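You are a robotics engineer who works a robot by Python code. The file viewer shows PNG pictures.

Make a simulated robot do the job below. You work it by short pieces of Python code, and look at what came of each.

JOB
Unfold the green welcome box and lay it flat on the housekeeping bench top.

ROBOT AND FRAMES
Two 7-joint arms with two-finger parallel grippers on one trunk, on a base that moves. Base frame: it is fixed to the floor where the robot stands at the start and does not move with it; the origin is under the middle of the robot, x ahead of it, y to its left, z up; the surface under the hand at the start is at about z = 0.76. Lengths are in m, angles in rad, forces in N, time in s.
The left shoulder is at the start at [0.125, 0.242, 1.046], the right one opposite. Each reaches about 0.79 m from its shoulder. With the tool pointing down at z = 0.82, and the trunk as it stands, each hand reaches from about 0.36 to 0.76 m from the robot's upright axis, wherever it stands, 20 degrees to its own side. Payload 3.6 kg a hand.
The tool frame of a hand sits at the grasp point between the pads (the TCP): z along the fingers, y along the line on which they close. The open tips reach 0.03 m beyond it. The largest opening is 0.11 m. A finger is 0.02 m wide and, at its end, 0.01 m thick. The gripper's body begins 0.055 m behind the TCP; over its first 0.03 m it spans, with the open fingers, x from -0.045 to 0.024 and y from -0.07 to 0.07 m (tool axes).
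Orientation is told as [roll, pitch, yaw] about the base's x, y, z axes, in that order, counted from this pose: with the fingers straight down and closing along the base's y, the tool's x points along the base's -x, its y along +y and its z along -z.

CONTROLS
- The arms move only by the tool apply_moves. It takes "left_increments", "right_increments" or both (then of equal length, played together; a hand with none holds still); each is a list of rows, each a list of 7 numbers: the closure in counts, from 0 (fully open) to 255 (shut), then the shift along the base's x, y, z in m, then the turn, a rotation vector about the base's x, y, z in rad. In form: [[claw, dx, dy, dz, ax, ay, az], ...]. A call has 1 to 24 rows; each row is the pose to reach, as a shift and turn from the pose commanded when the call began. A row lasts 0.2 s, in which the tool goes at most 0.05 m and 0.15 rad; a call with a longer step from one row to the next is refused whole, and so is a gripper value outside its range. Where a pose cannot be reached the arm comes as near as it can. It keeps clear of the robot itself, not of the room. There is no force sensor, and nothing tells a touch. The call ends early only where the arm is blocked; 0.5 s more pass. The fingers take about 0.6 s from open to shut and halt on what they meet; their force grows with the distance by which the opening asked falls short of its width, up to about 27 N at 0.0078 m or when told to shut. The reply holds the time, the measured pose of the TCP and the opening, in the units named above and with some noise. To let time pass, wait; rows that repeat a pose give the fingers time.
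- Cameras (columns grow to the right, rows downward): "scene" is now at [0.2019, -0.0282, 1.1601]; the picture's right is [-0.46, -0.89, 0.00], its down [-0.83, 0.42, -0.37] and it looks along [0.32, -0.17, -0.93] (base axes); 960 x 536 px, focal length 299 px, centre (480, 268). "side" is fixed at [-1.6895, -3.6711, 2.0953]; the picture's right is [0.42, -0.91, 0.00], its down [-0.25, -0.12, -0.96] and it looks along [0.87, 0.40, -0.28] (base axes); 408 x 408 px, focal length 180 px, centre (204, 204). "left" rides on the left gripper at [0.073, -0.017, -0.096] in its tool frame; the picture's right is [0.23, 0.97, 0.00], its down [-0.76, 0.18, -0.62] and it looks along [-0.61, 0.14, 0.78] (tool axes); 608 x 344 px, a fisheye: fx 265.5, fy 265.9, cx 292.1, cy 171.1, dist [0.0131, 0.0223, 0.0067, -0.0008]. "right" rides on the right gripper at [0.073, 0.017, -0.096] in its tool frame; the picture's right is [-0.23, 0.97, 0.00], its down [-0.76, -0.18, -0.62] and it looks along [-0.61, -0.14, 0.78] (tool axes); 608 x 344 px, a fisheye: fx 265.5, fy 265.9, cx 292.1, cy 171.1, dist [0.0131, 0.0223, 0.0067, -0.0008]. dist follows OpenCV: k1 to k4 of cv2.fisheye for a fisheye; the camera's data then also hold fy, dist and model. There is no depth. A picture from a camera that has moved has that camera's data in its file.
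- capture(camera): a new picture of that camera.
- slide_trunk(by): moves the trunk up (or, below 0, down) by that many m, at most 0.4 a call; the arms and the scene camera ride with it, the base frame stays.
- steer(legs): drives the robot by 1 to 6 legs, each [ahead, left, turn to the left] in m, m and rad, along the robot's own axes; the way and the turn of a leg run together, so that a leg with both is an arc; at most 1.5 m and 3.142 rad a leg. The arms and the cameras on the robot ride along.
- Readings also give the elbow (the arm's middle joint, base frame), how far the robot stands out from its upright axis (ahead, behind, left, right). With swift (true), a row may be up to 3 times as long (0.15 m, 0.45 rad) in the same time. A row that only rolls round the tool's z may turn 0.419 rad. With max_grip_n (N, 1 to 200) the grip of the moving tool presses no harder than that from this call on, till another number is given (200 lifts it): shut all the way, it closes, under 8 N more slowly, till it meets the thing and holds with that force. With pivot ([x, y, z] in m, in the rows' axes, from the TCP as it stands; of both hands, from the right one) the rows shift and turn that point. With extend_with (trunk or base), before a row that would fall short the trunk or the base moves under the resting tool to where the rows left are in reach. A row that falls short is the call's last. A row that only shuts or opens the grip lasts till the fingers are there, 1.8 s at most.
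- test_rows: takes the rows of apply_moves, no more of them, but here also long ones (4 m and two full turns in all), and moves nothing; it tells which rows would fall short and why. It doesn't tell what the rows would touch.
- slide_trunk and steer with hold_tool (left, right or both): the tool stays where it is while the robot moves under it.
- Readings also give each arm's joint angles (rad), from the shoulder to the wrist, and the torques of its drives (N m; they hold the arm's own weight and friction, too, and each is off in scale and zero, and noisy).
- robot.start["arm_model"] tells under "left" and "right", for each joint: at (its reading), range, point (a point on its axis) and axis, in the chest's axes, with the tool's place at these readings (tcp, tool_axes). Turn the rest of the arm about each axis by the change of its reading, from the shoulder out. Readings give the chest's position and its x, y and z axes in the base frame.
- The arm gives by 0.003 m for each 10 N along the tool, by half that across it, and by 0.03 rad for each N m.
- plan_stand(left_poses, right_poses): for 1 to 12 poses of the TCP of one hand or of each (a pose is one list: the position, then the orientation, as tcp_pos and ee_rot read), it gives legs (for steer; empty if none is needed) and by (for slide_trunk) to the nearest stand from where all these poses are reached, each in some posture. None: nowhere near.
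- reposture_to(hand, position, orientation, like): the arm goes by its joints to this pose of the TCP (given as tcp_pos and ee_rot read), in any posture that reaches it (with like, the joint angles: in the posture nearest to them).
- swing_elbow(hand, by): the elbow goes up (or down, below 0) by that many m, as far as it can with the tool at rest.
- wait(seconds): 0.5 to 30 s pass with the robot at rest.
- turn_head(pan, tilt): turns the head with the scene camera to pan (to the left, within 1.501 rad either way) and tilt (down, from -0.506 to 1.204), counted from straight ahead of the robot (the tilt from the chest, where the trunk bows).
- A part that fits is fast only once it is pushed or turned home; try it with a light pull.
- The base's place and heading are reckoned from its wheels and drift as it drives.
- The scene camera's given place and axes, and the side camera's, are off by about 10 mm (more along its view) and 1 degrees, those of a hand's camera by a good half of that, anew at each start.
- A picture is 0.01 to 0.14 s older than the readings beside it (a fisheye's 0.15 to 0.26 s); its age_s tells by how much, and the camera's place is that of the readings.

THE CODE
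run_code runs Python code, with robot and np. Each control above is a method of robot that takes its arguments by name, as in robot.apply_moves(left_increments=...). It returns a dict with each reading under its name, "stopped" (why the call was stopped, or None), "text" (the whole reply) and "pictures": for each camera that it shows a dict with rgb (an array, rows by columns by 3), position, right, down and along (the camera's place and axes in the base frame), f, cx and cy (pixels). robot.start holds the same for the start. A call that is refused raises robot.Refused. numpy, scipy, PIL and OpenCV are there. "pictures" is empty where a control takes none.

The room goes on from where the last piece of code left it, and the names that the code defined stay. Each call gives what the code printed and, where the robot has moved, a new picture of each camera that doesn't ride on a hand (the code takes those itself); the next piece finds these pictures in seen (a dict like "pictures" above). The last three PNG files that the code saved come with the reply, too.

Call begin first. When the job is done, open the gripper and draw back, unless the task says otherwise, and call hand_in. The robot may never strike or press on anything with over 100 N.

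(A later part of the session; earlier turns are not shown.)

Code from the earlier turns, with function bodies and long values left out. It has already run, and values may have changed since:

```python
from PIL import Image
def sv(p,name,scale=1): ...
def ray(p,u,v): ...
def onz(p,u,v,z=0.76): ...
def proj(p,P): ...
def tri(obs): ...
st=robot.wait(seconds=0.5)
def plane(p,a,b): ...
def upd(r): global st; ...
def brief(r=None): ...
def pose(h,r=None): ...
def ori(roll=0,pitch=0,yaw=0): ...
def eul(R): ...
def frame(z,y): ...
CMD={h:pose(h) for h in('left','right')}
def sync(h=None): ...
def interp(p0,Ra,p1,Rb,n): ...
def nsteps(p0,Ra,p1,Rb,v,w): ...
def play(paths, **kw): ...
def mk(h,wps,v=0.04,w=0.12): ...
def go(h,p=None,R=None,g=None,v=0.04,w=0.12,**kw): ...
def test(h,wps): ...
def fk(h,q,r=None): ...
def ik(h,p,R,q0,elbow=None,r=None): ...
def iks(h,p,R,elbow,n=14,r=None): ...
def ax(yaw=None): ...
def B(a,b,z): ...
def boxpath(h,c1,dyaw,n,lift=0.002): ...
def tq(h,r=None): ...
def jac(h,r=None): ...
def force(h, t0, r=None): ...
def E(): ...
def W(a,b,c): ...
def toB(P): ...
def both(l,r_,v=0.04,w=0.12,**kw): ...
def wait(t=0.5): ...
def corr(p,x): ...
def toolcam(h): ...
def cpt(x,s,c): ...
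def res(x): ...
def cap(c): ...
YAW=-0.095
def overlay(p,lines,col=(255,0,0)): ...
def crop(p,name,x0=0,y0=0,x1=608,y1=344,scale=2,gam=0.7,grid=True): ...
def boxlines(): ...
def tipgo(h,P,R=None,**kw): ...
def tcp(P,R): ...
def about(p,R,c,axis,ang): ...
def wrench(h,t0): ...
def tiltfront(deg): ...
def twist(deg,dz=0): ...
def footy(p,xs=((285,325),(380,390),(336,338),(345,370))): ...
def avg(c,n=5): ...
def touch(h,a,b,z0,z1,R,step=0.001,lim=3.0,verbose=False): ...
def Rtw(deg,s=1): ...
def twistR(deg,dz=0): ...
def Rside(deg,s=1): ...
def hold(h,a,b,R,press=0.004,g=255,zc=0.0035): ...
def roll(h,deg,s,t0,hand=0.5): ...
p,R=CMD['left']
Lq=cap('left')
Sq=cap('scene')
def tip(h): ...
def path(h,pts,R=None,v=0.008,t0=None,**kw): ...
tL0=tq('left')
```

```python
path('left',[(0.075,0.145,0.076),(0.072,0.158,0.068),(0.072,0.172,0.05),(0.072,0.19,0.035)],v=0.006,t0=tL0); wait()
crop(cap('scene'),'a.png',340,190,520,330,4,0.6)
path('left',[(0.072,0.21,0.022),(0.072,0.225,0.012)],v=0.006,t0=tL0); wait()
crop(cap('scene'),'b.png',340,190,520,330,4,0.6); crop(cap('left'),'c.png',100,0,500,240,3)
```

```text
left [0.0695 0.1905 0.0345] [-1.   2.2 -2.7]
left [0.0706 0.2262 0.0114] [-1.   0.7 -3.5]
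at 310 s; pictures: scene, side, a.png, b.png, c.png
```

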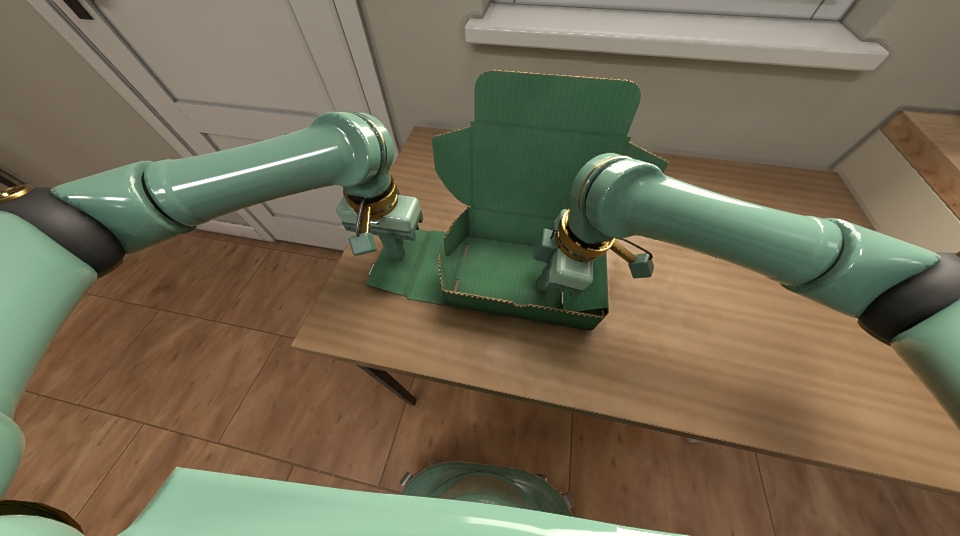

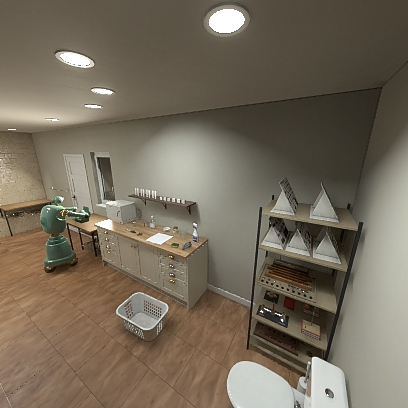

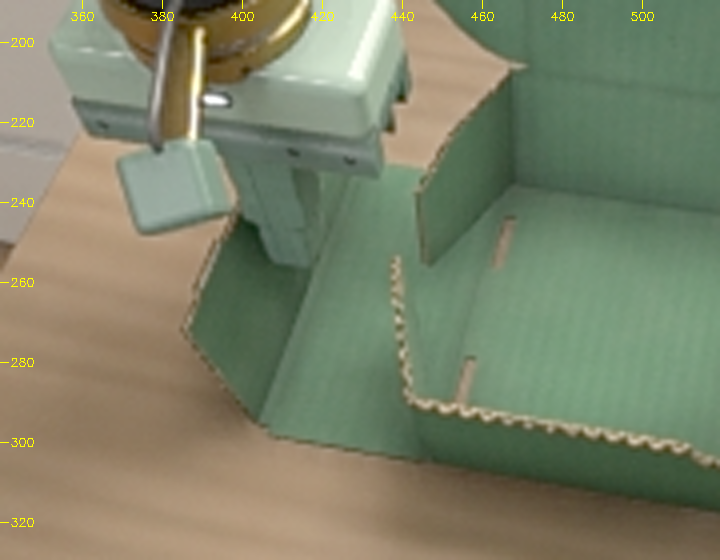

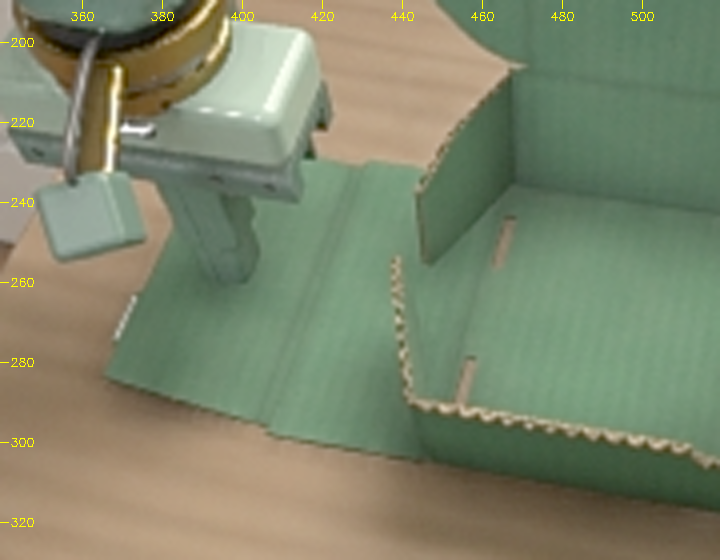

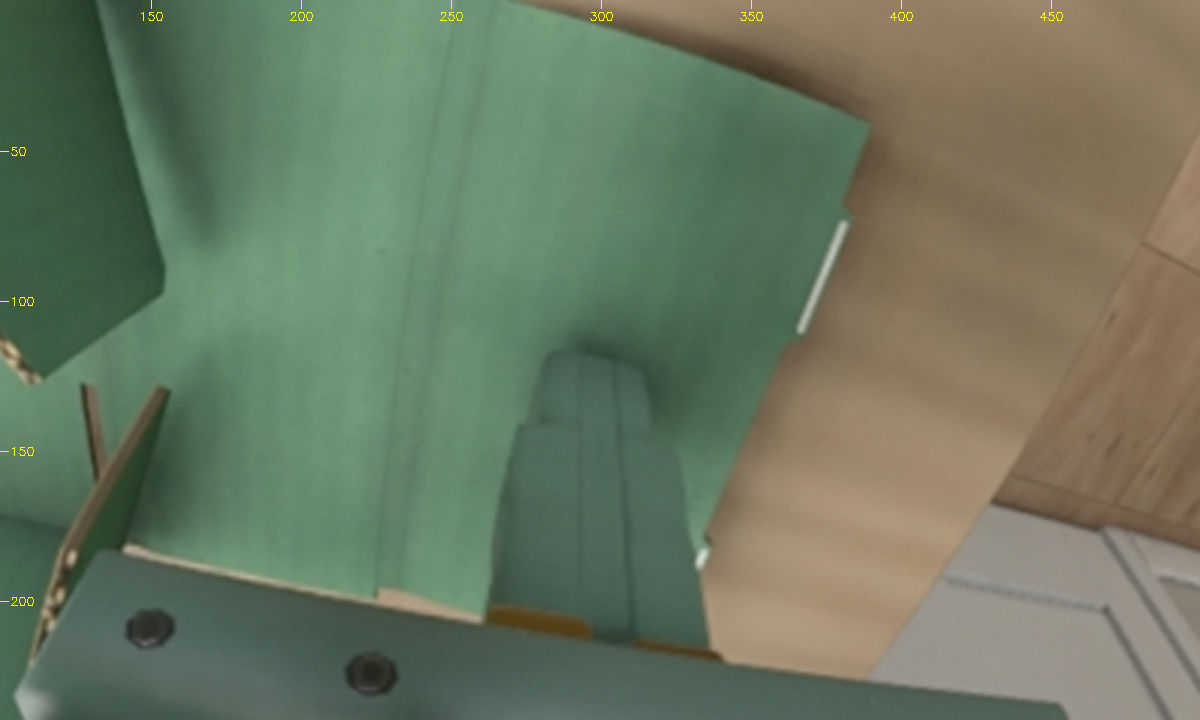

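```python
path('left',[(0.072,0.228,0.005),(0.072,0.228,0.001)],v=0.004,t0=tL0); wait(1.0)
La_=cap('left'); Sa_=cap('scene')
path('left',[(0.072,0.228,0.06)],v=0.015); wait(1.0)
Lb=cap('left'); Sb=cap('scene')
Image.fromarray(np.hstack([crop(p,None,350,210,480,320,5.5,0.6) for p in (Sa_,Sb)])).save('a.png'); crop(Lb,'b.png',100,0,500,240,3)
```

```text
left [0.0712 0.2264 0.0031] [ 0.2  0.9 -8.7]
left [0.0713 0.2292 0.0595]
at 315 s; pictures: scene, side, a.png, b.png
```

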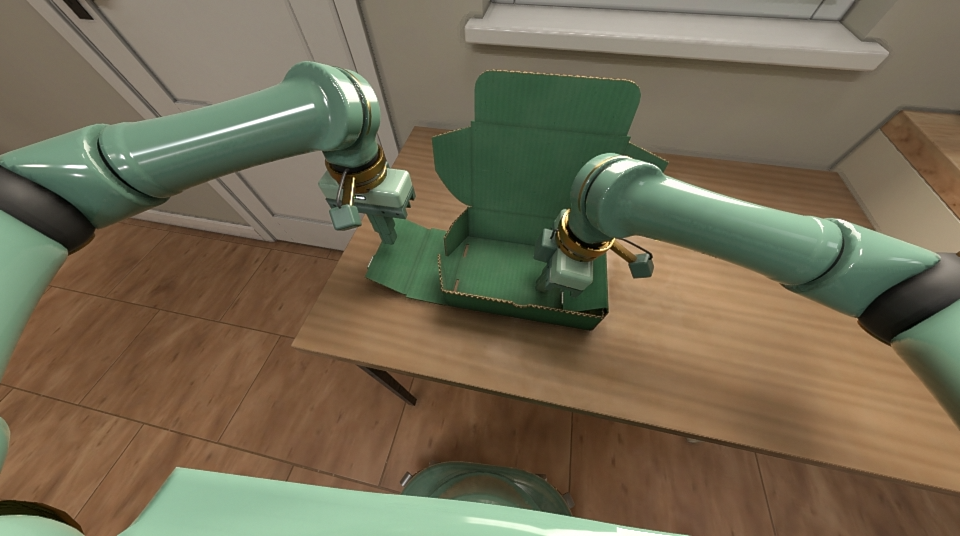

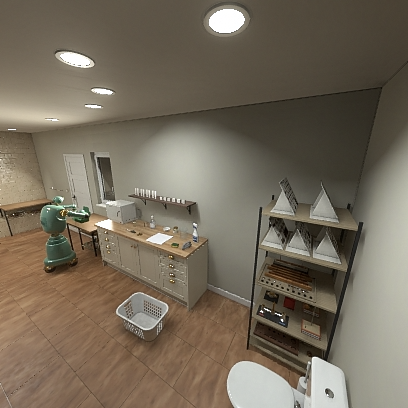

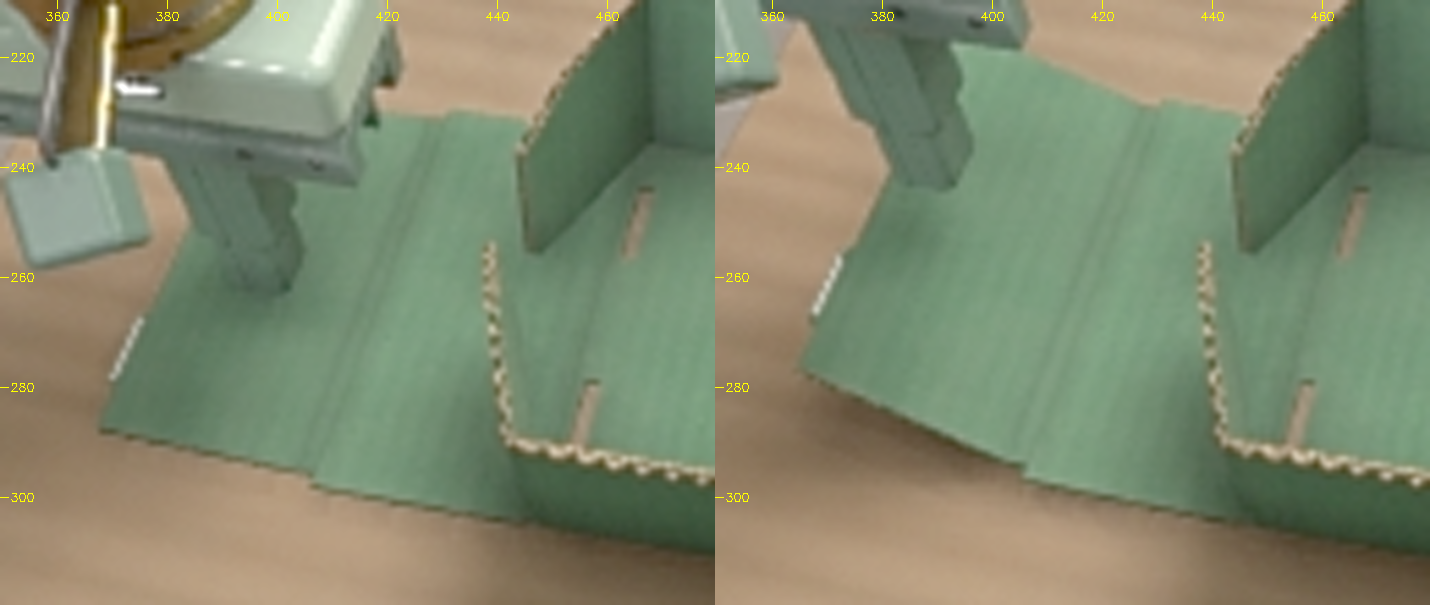

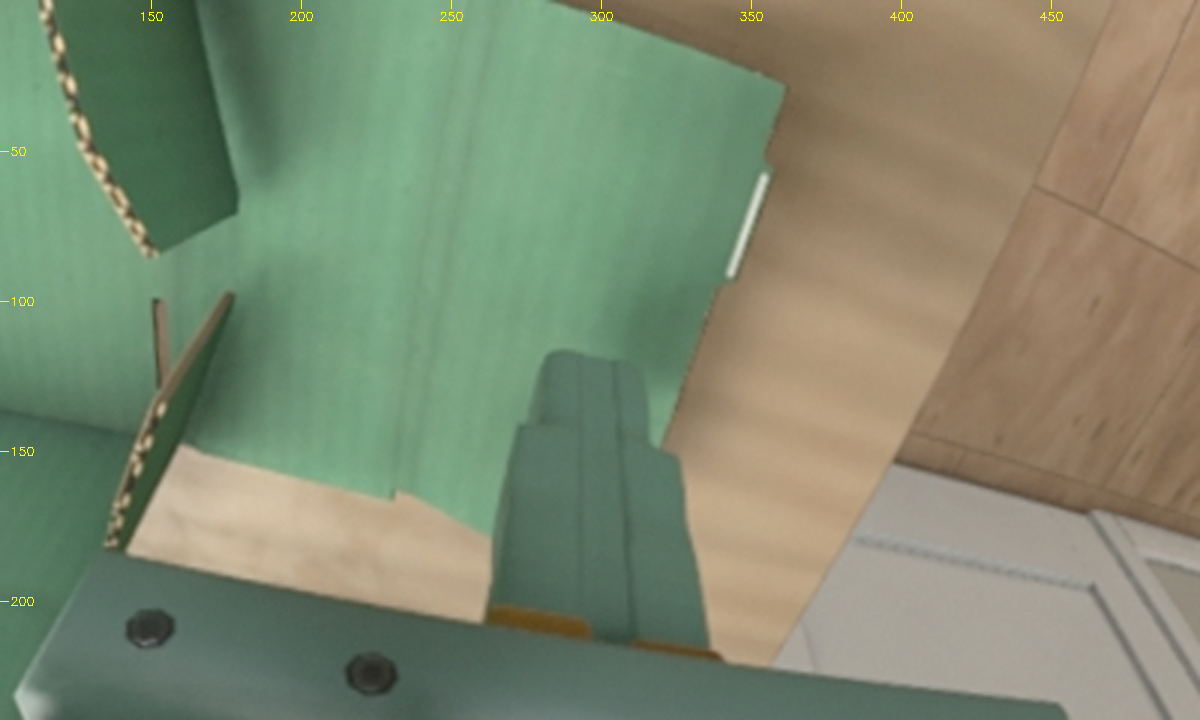

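```python
X,e=tri([(Lb,361.8,27.8),(Sb,365.5,276.8)]); print('foot',toB(X),e)
X,e=tri([(Lb,230.5,166),(Sb,430.5,227.5)]); print('outer rear',toB(X),e)
path('left',[(0.06,0.22,0.14)],v=0.03)
tipgo('right',W(0.06,-0.03,0.04),v=0.02); tipgo('right',W(0.05,-0.04,0.12)); tipgo('right',W(0.05,-0.13,0.14),Rside(15,-1))
tipgo('left',W(0.05,0.04,0.14),Rside(12)); tL0=hold('left',0.06,0.03,Rside(12))
zm,tR0=touch('right',0.055,-0.119,0.084,0.065,Rside(15,-1),step=0.0015,lim=4)
crop(overlay(cap('right'),boxlines()),'a.png'); print(st['left_elbow'],st['right_elbow'])
```

```text
foot [0.0054 0.2531 0.0359] [0.001, 0.001]
outer rear [0.1476 0.1883 0.0076] [0.0, 0.0]
  dev left [-0.0033 -0.0003 -0.0022] 0.006
left [0.0569 0.2194 0.1382] 
  dev left [-0.0017  0.0006  0.0041] 0.004
hold left [0.0583 0.0305 0.006 ] [-2.1  1.8 -7.9]
touch right [ 0.0548 -0.1191  0.0745] [ 1.  -0.4 -8.1]
[0.2331, 0.2863, 0.8789] [0.1957, -0.466, 1.0044]
at 333 s; pictures: scene, side, a.png
```

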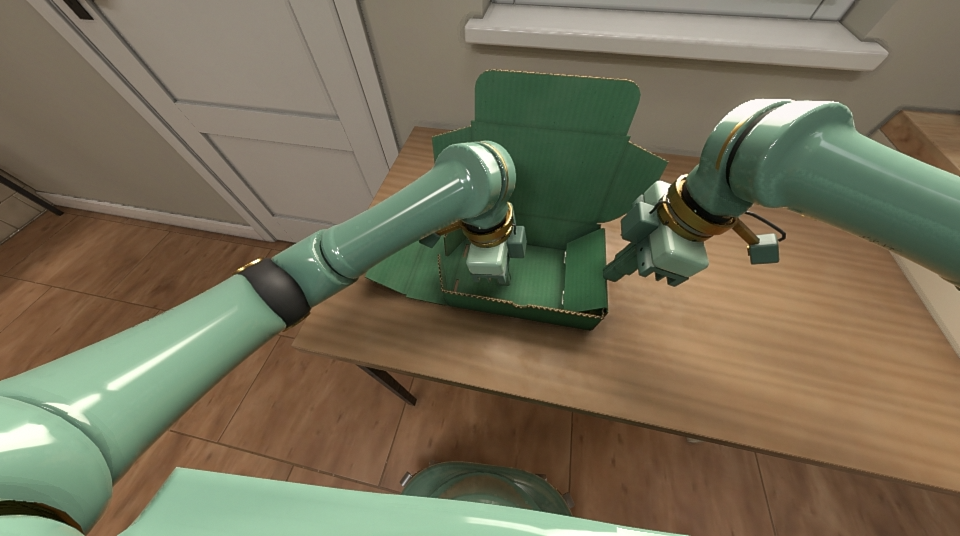

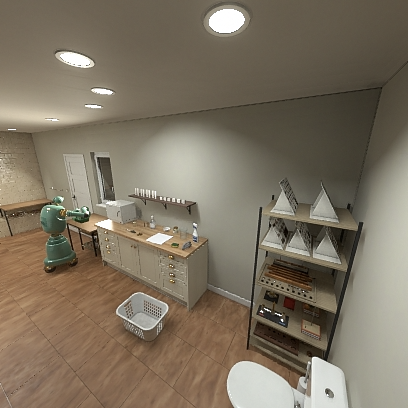

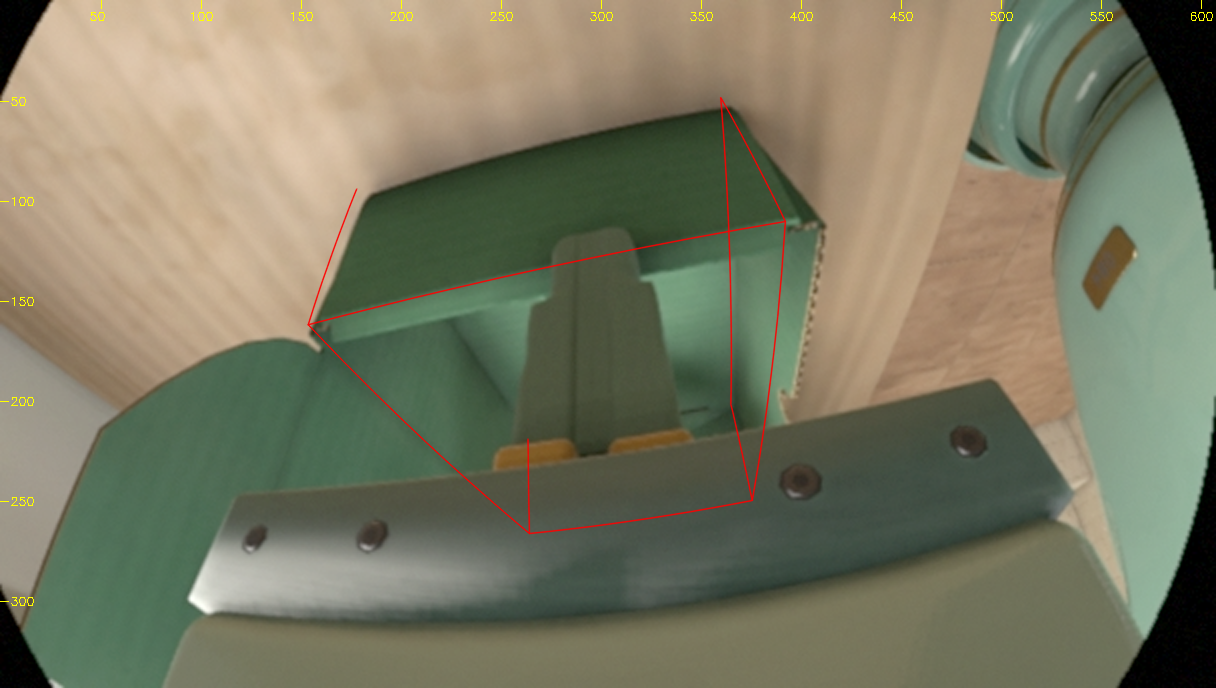

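```python
pT,RT=CMD['right']; piv=W(0.055,-0.1135,0.0015)
for dg in (4,8,12,16,21,26,31,36,41): roll('right',dg,-1,tR0,0.5)
p,R=CMD['right']; go('right',p-R.as_matrix()[:,2]*0.035,v=0.02); wait()
Rq=cap('right'); Sq=cap('scene'); crop(Rq,'b.png',130,30,450,230,3.5); crop(Sq,'c.png',520,200,700,340,5,0.6); print(st['right_elbow'])
```

```text
4 [ 0.056  -0.1246  0.0742] [-0.  -2.7 -5.8]
8 [ 0.0564 -0.1292  0.071 ] [-0.7 -0.6 -0.4]
12 [ 0.0548 -0.1346  0.0704] [-1.5 -1.  -0.1]
16 [ 0.0556 -0.1388  0.0679] [-1.9 -1.6  0.5]
21 [ 0.0548 -0.1432  0.0668] [-2.2 -2.2  0.4]
26 [ 0.0543 -0.1498  0.0633] [-2.3 -2.1  0.5]
31 [ 0.0546 -0.1557  0.0601] [-3.3 -2.9  1.6]
36 [ 0.0553 -0.1604  0.0552] [-3.9 -3.7  2.2]
41 [ 0.0541 -0.1629  0.0514] [-3.8 -4.2  1.9]
[0.0909, -0.5304, 1.0103]
at 341 s; pictures: scene, side, b.png, c.png
```

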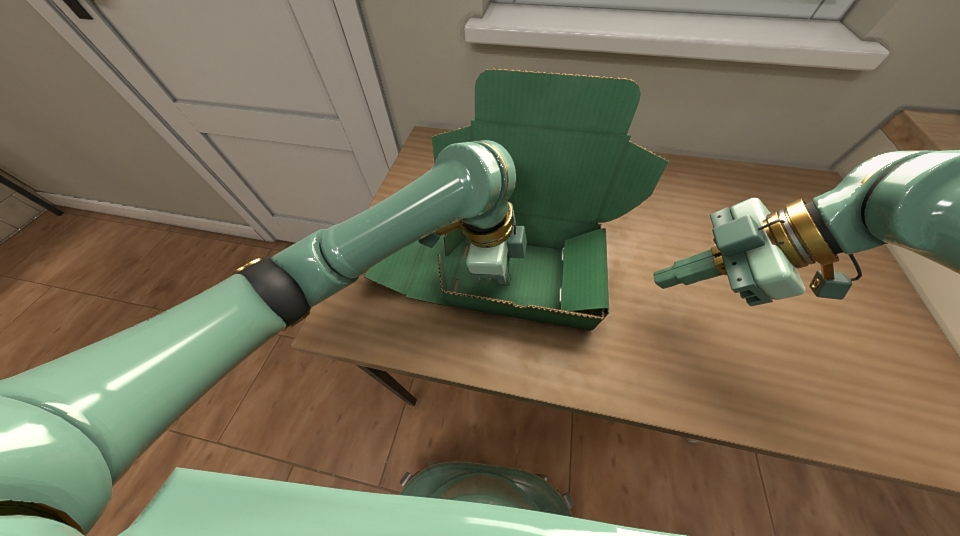

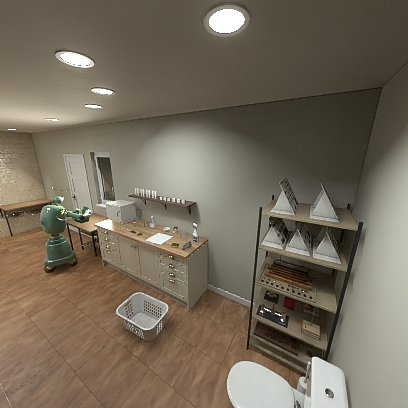

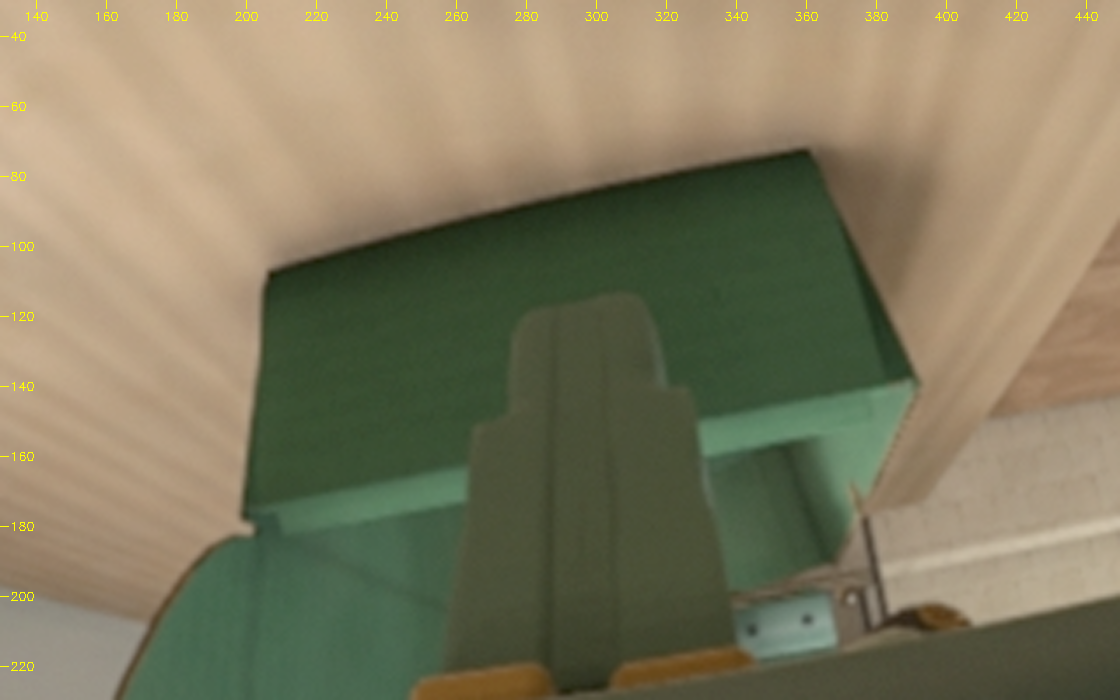

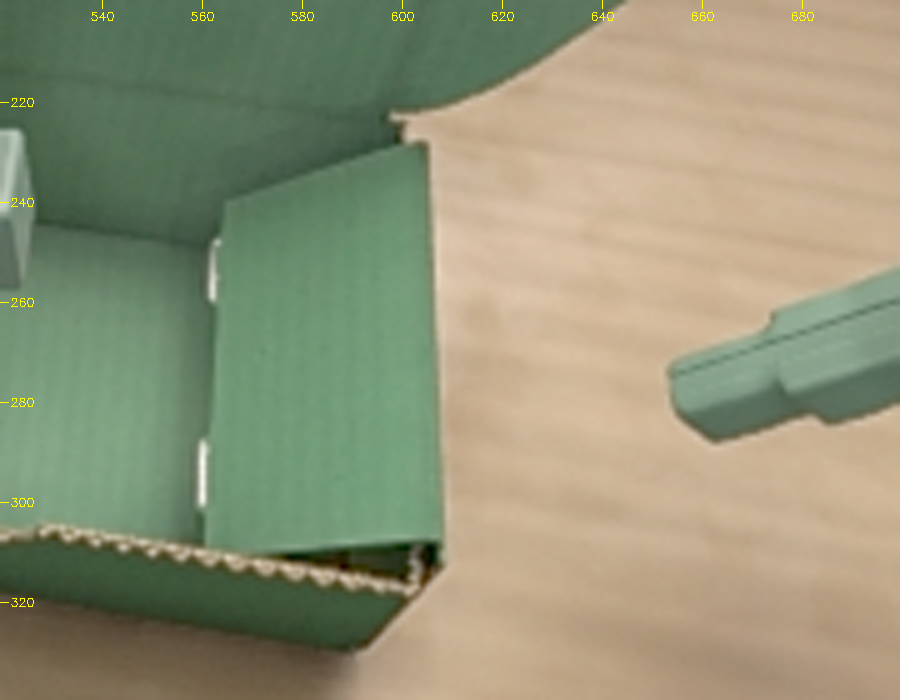

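```python
for n,a,b in [('ridge front',(382,140),(607,307.3)),('ridge rear',(203,176),(604.5,227.5))]:
    X,e=tri([(Rq,*a),(Sq,*b)]); print(n,toB(X),e)
tipgo('right',W(0.055,-0.14,0.11),Rside(20,-1))
zm,tR0=touch('right',0.055,-0.114,0.083,0.065,Rside(10,-1),step=0.0015,lim=9)
pT,RT=CMD['right']; piv=W(0.055,-0.1135,0.0015)
for dg in (3,6,9,12,16):
    roll('right',dg,-1,tR0,0.6)
    if force('right',tR0)[2]>-3: break
wait(); crop(cap('scene'),'c.png',520,200,700,340,5,0.6)
```

```text
ridge front [-0.0007 -0.1153  0.0722] [0.0028, 0.0028]
ridge rear [ 0.1475 -0.1159  0.0721] [0.0003, 0.0003]
  dev right [-0.0011 -0.0001  0.0036] 0.005
  dev right [-0.0011  0.0002  0.0048] 0.006
touch right [ 0.054  -0.1139  0.0777] [  1.2   0.9 -12.4]
  dev right [0.0005 0.0018 0.0042] 0.008
3 [ 0.0553 -0.116   0.0769] [-0.6 -2.6 -9.1]
  dev right [0.0004 0.0003 0.0035] 0.012
6 [ 0.0554 -0.1212  0.0759] [-1.1 -2.2 -7.8]
  dev right [ 0.0003 -0.0006  0.0051] 0.009
9 [ 0.0554 -0.1258  0.0771] [ -0.5  -0.5 -10.7]
  dev right [-0.0014  0.0001  0.0037] 0.011
12 [ 0.0536 -0.1289  0.0749] [ -1.7  -0.5 -10. ]
  dev right [-0.0007 -0.0011  0.0037] 0.004
16 [ 0.0545 -0.1349  0.0737] [-2.2 -0.5 -9.4]
at 351 s; pictures: scene, side, c.png
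```

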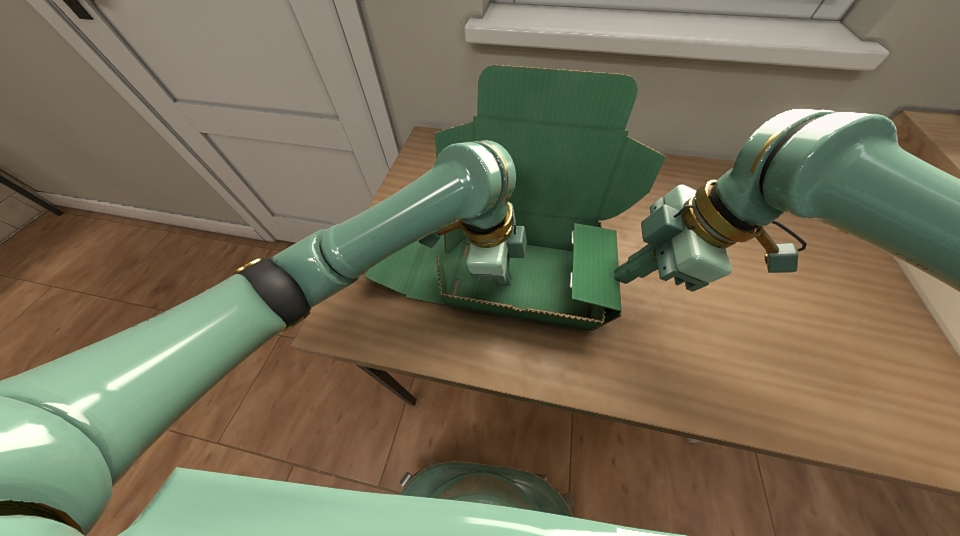

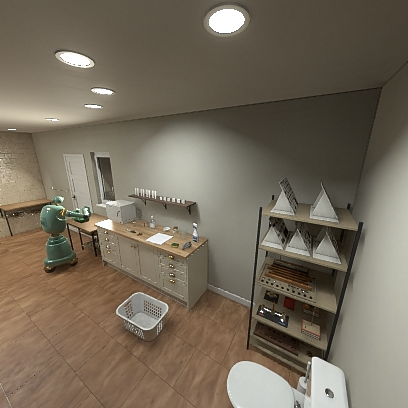

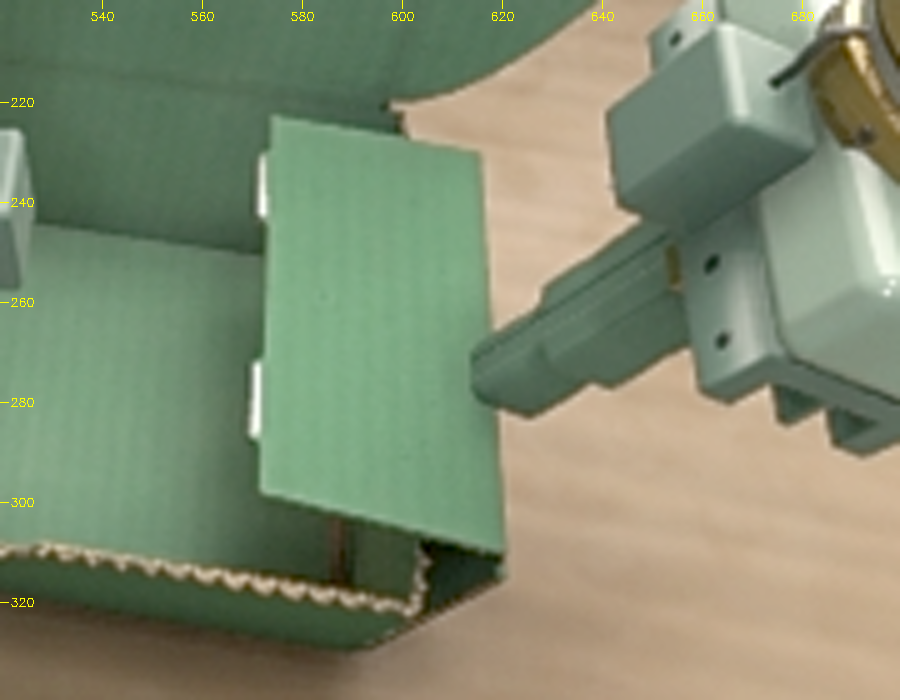

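```python
for dg in (21,26,31,36,41): roll('right',dg,-1,tR0,0.6)
p,R=CMD['right']; go('right',p-R.as_matrix()[:,2]*0.035,v=0.02); wait()
Rq=cap('right'); Sq=cap('scene'); crop(Rq,'b.png',130,30,450,230,3.5); crop(Sq,'c.png',520,200,700,340,5,0.6); print(st['right_elbow'])
```

```text
dev right [-0.0009 -0.0017  0.0037] 0.006
21 [ 0.0543 -0.1413  0.0717] [ -2.5   0.4 -10.3]
  dev right [-0.0005 -0.0012  0.0038] 0.007
26 [ 0.0546 -0.1465  0.0693] [-2.   1.5 -9.5]
  dev right [-0.001  -0.0012  0.0049] 0.005
31 [ 0.0541 -0.152   0.0673] [-1.5  2.5 -8.8]
  dev right [-0.0009 -0.0018  0.0054] 0.006
36 [ 0.0543 -0.1578  0.0644] [ -1.5   3.  -10.3]
  dev right [-0.0006 -0.0005  0.0046] 0.005
41 [ 0.0544 -0.1613  0.0597] [-1.7  2.1 -8.4]
[0.098, -0.5312, 1.0065]
at 357 s; pictures: scene, side, b.png, c.png
```

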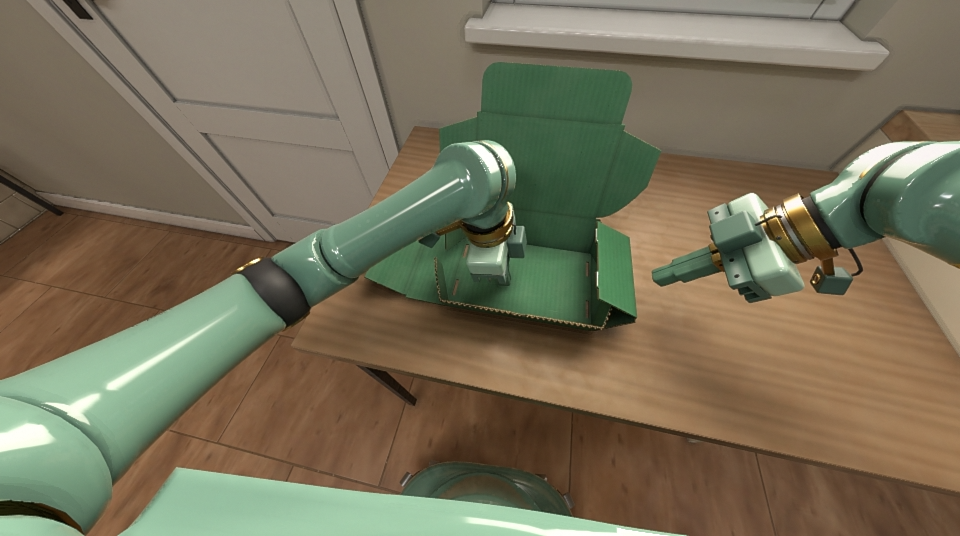

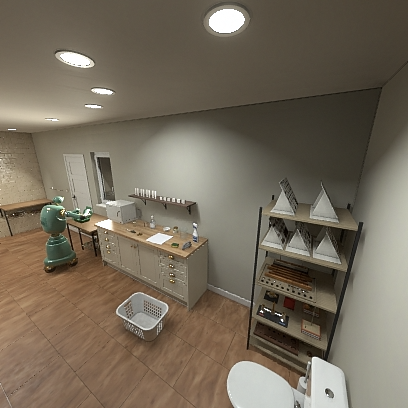

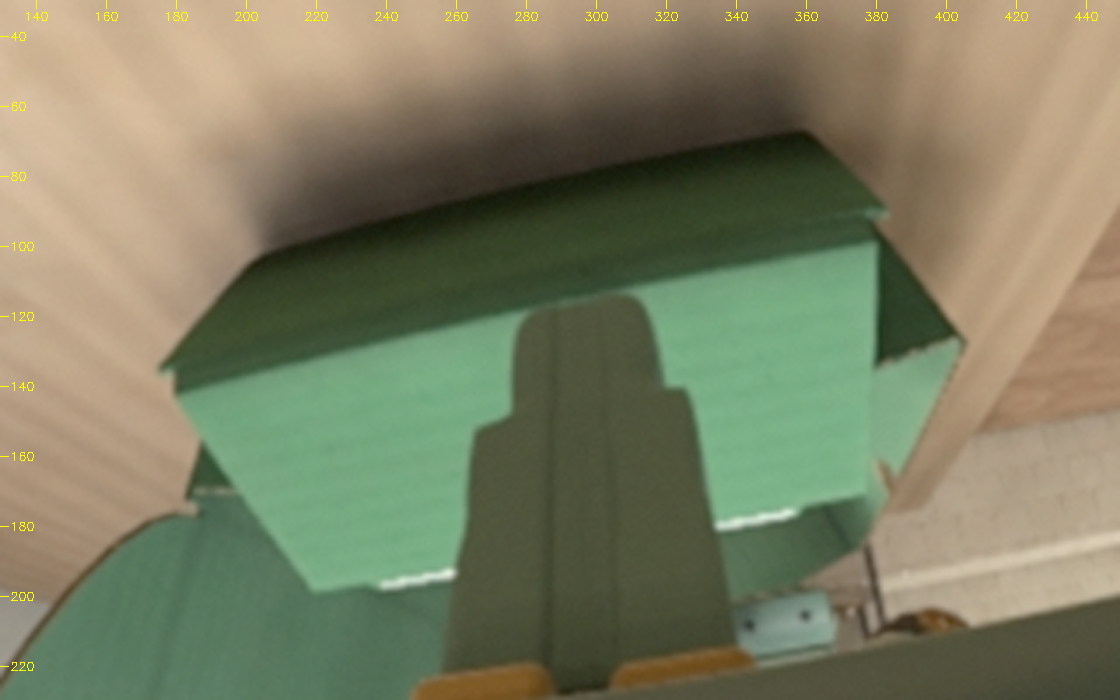

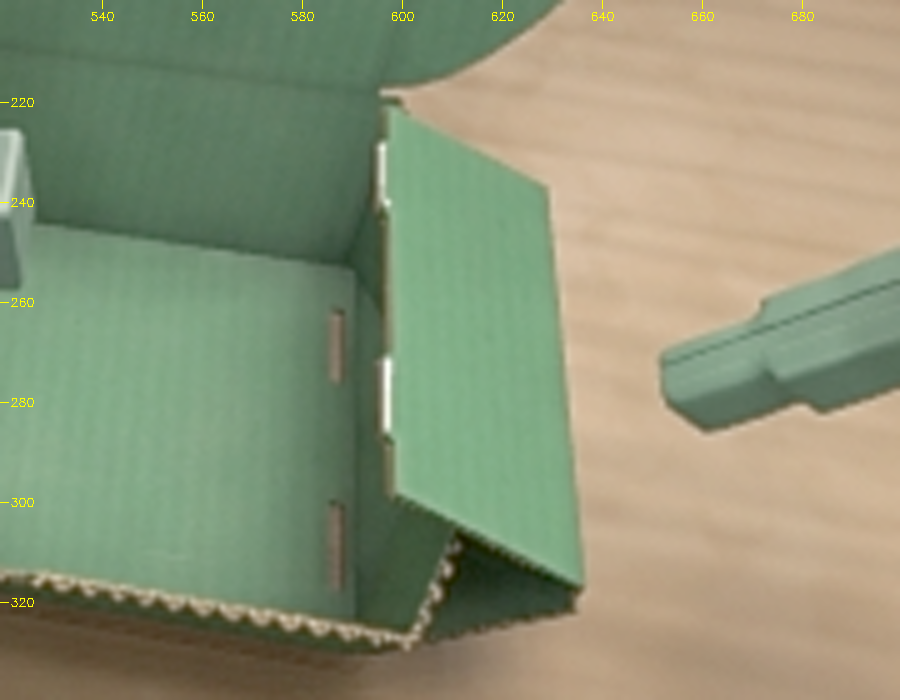

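```python
for n,a,b in [('foot front',(376.9,170.9),(598.9,297.9)),('foot rear',(218.6,198.4),(597.5,221.1))]:
    X,e=tri([(Rq,*a),(Sq,*b)]); print(n,toB(X),e)
fb,fz=toB(X)[1:]
tipgo('right',W(0.06,-0.17,0.14),Rside(20,-1)); tipgo('right',W(0.065,-0.12,0.14),Rtw(0)); tipgo('right',W(0.08,fb+0.018,0.11),Rtw(0),v=0.02)
path('right',[(0.08,fb+0.018,fz-0.015)],v=0.012); wait(); tR0=tq('right')
path('right',[(0.08,fb+0.009,fz-0.014),(0.08,fb+0.002,fz-0.007),(0.08,fb-0.008,fz),(0.08,fb-0.026,fz+0.002)],v=0.005,t0=tR0); wait()
crop(cap('right'),'a.png',50,0,410,240,3); crop(cap('scene'),'b.png',540,200,720,340,5,0.6)
```

```text
foot front [ 0.0027 -0.0971  0.0938] [0.0003, 0.0003]
foot rear [ 0.1392 -0.0981  0.0934] [0.0004, 0.0004]
right [ 0.0793 -0.0793  0.0782] 
right [ 0.0784 -0.1233  0.0963] [ 0.4  0.1 -1.5]
at 367 s; pictures: scene, side, a.png, b.png
```

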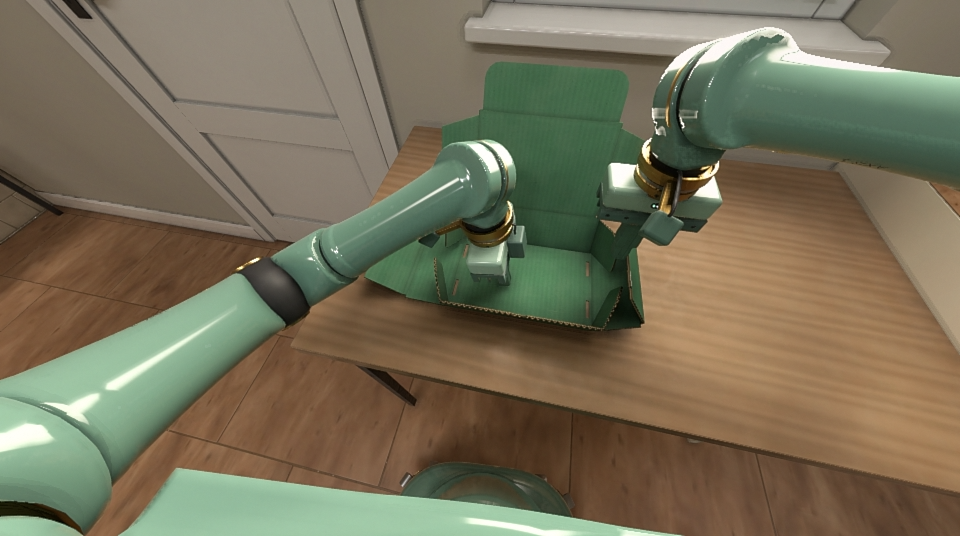

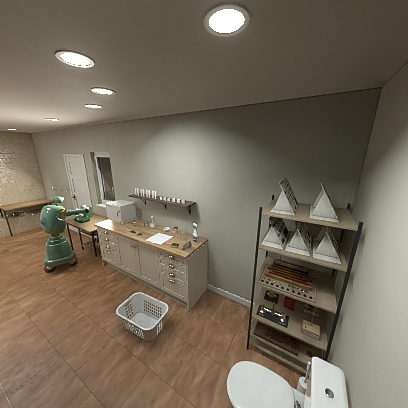

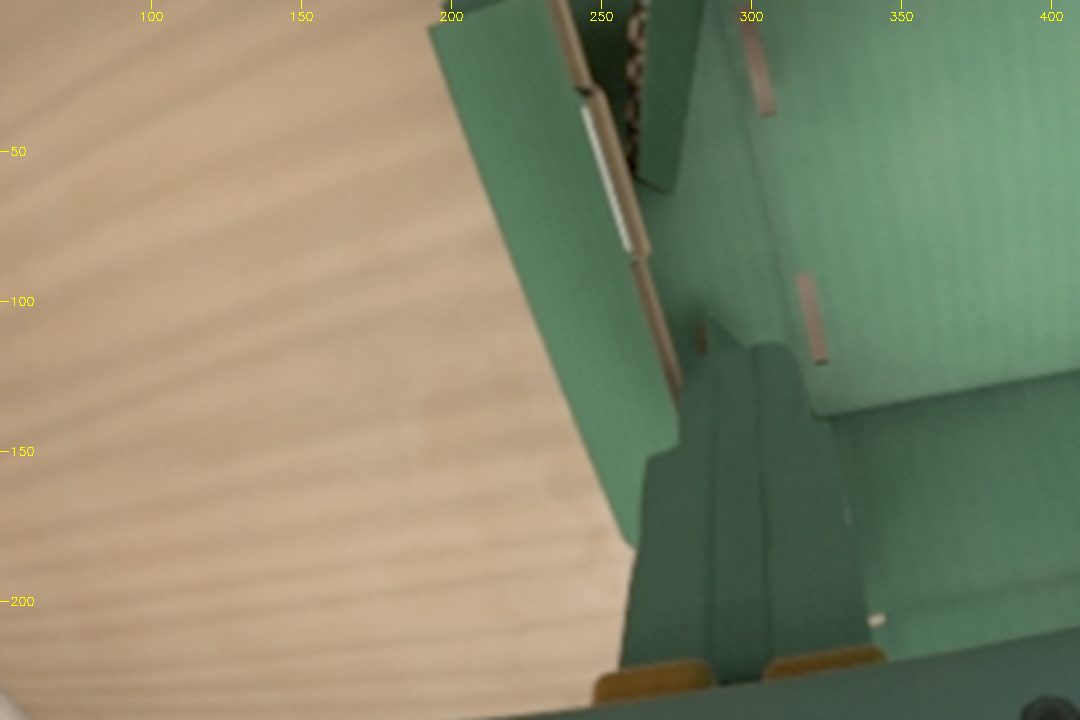

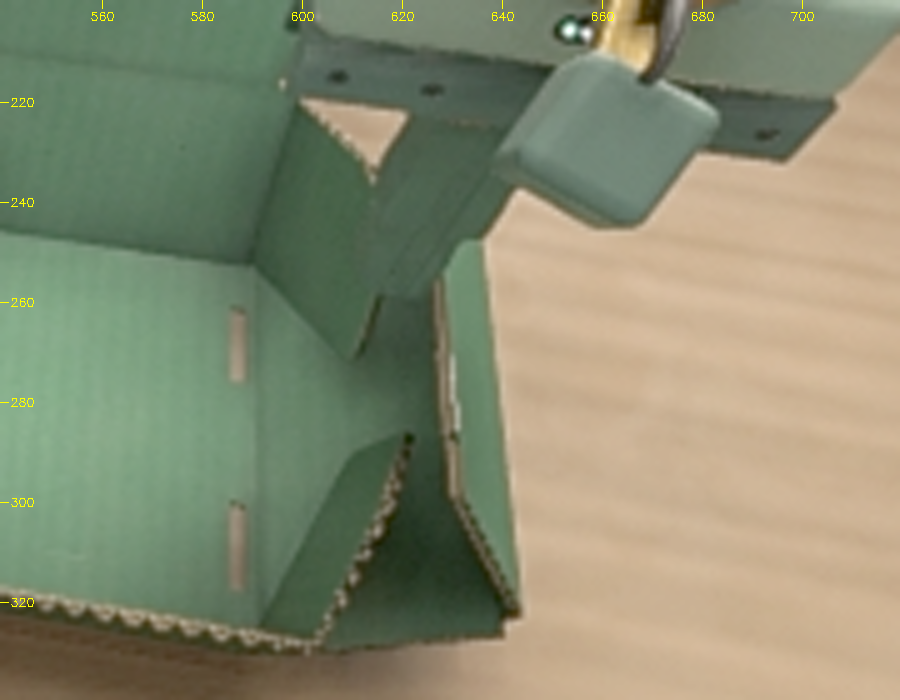

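```python
path('right',[(0.076,-0.14,0.088),(0.073,-0.158,0.07),(0.072,-0.172,0.05),(0.072,-0.188,0.035),(0.072,-0.208,0.022),(0.072,-0.224,0.012)],v=0.006,t0=tR0)
path('right',[(0.072,-0.226,0.005),(0.072,-0.226,0.001)],v=0.004,t0=tR0); wait(1.0)
path('right',[(0.072,-0.226,0.06),(0.06,-0.23,0.12)],v=0.02); wait()
S=cap('scene'); crop(S,'a.png',340,40,740,370,3,0.6)
```

```text
right [ 0.0714 -0.2259  0.012 ] [-1.1 -1.4 -6.1]
right [ 0.0711 -0.2258  0.0035] [ -0.2   0.2 -10.6]
right [ 0.06   -0.2308  0.1189]
at 378 s; pictures: scene, side, a.png
```

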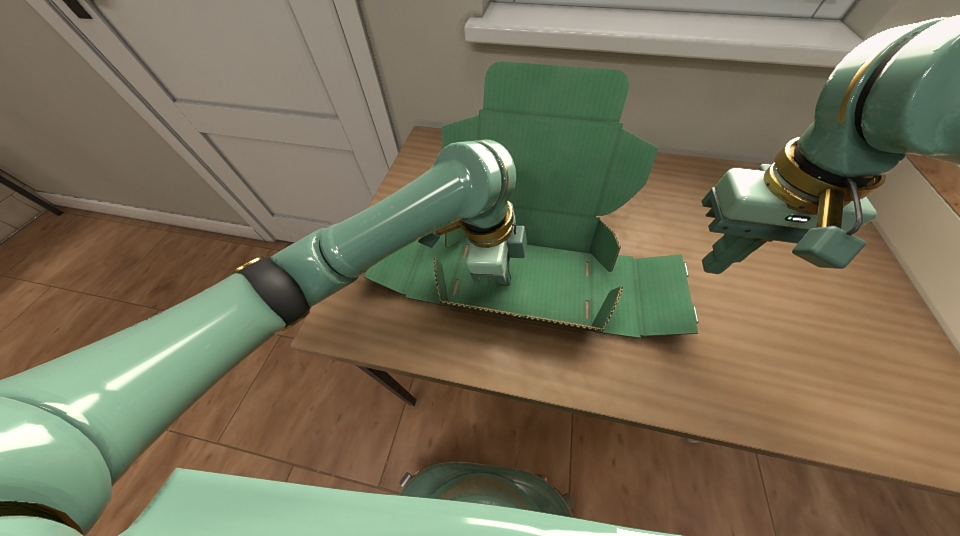

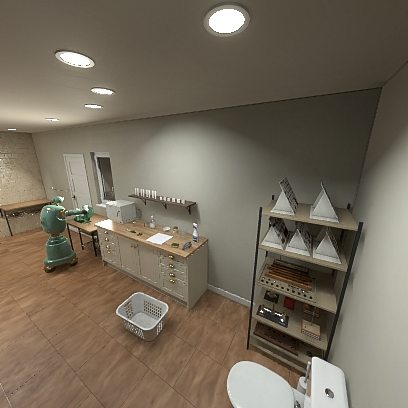

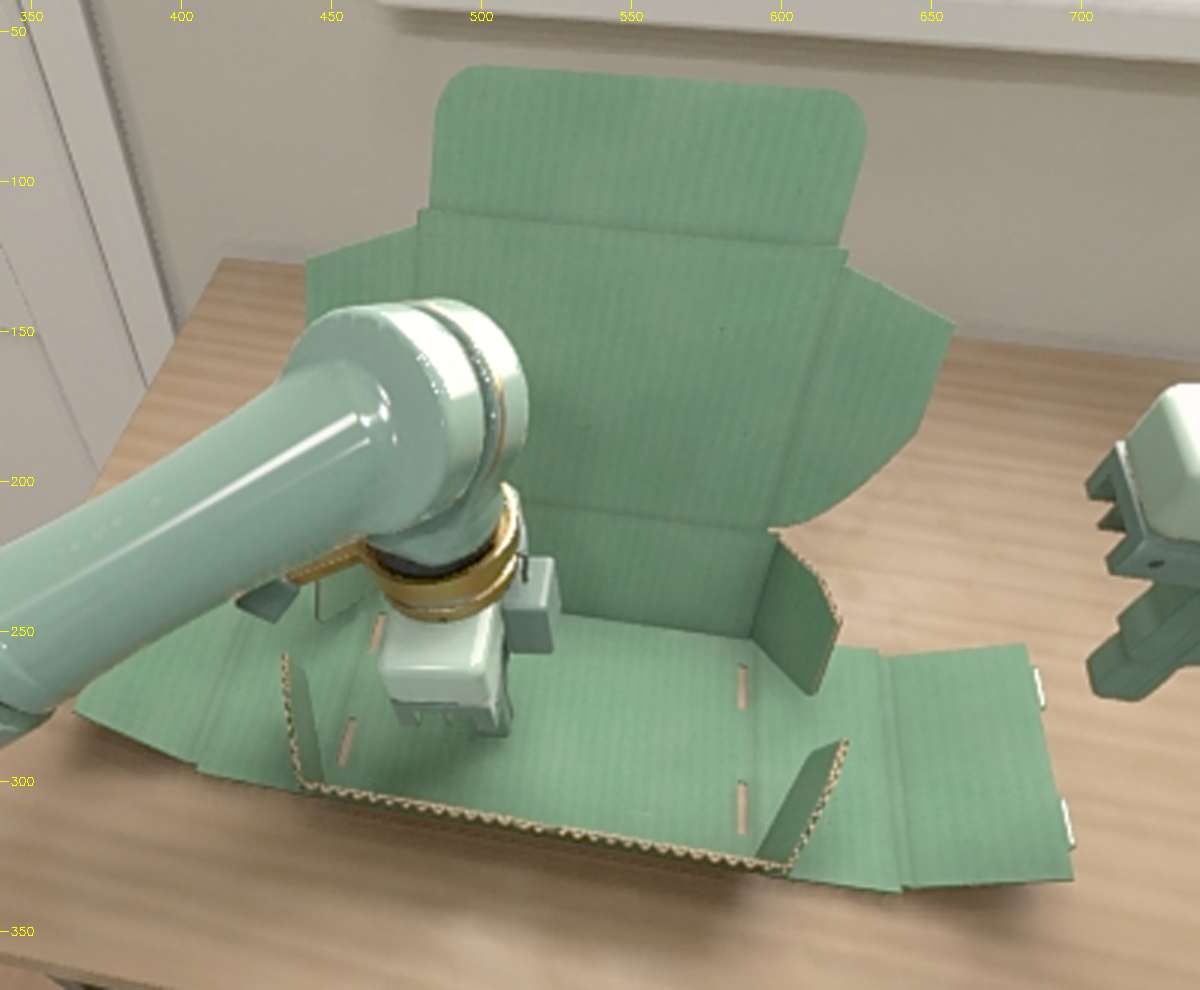

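```python
tipgo('right',W(0.06,-0.17,0.13),ori(0,0,YAW+0.9),g=60); wait()
Rq=cap('right'); Sq=cap('scene'); crop(Rq,'a.png',150,0,550,230,3.4,0.6); crop(Sq,'b.png',560,200,680,345,7,0.6)
```

```text
at 380 s; pictures: scene, side, a.png, b.png
```

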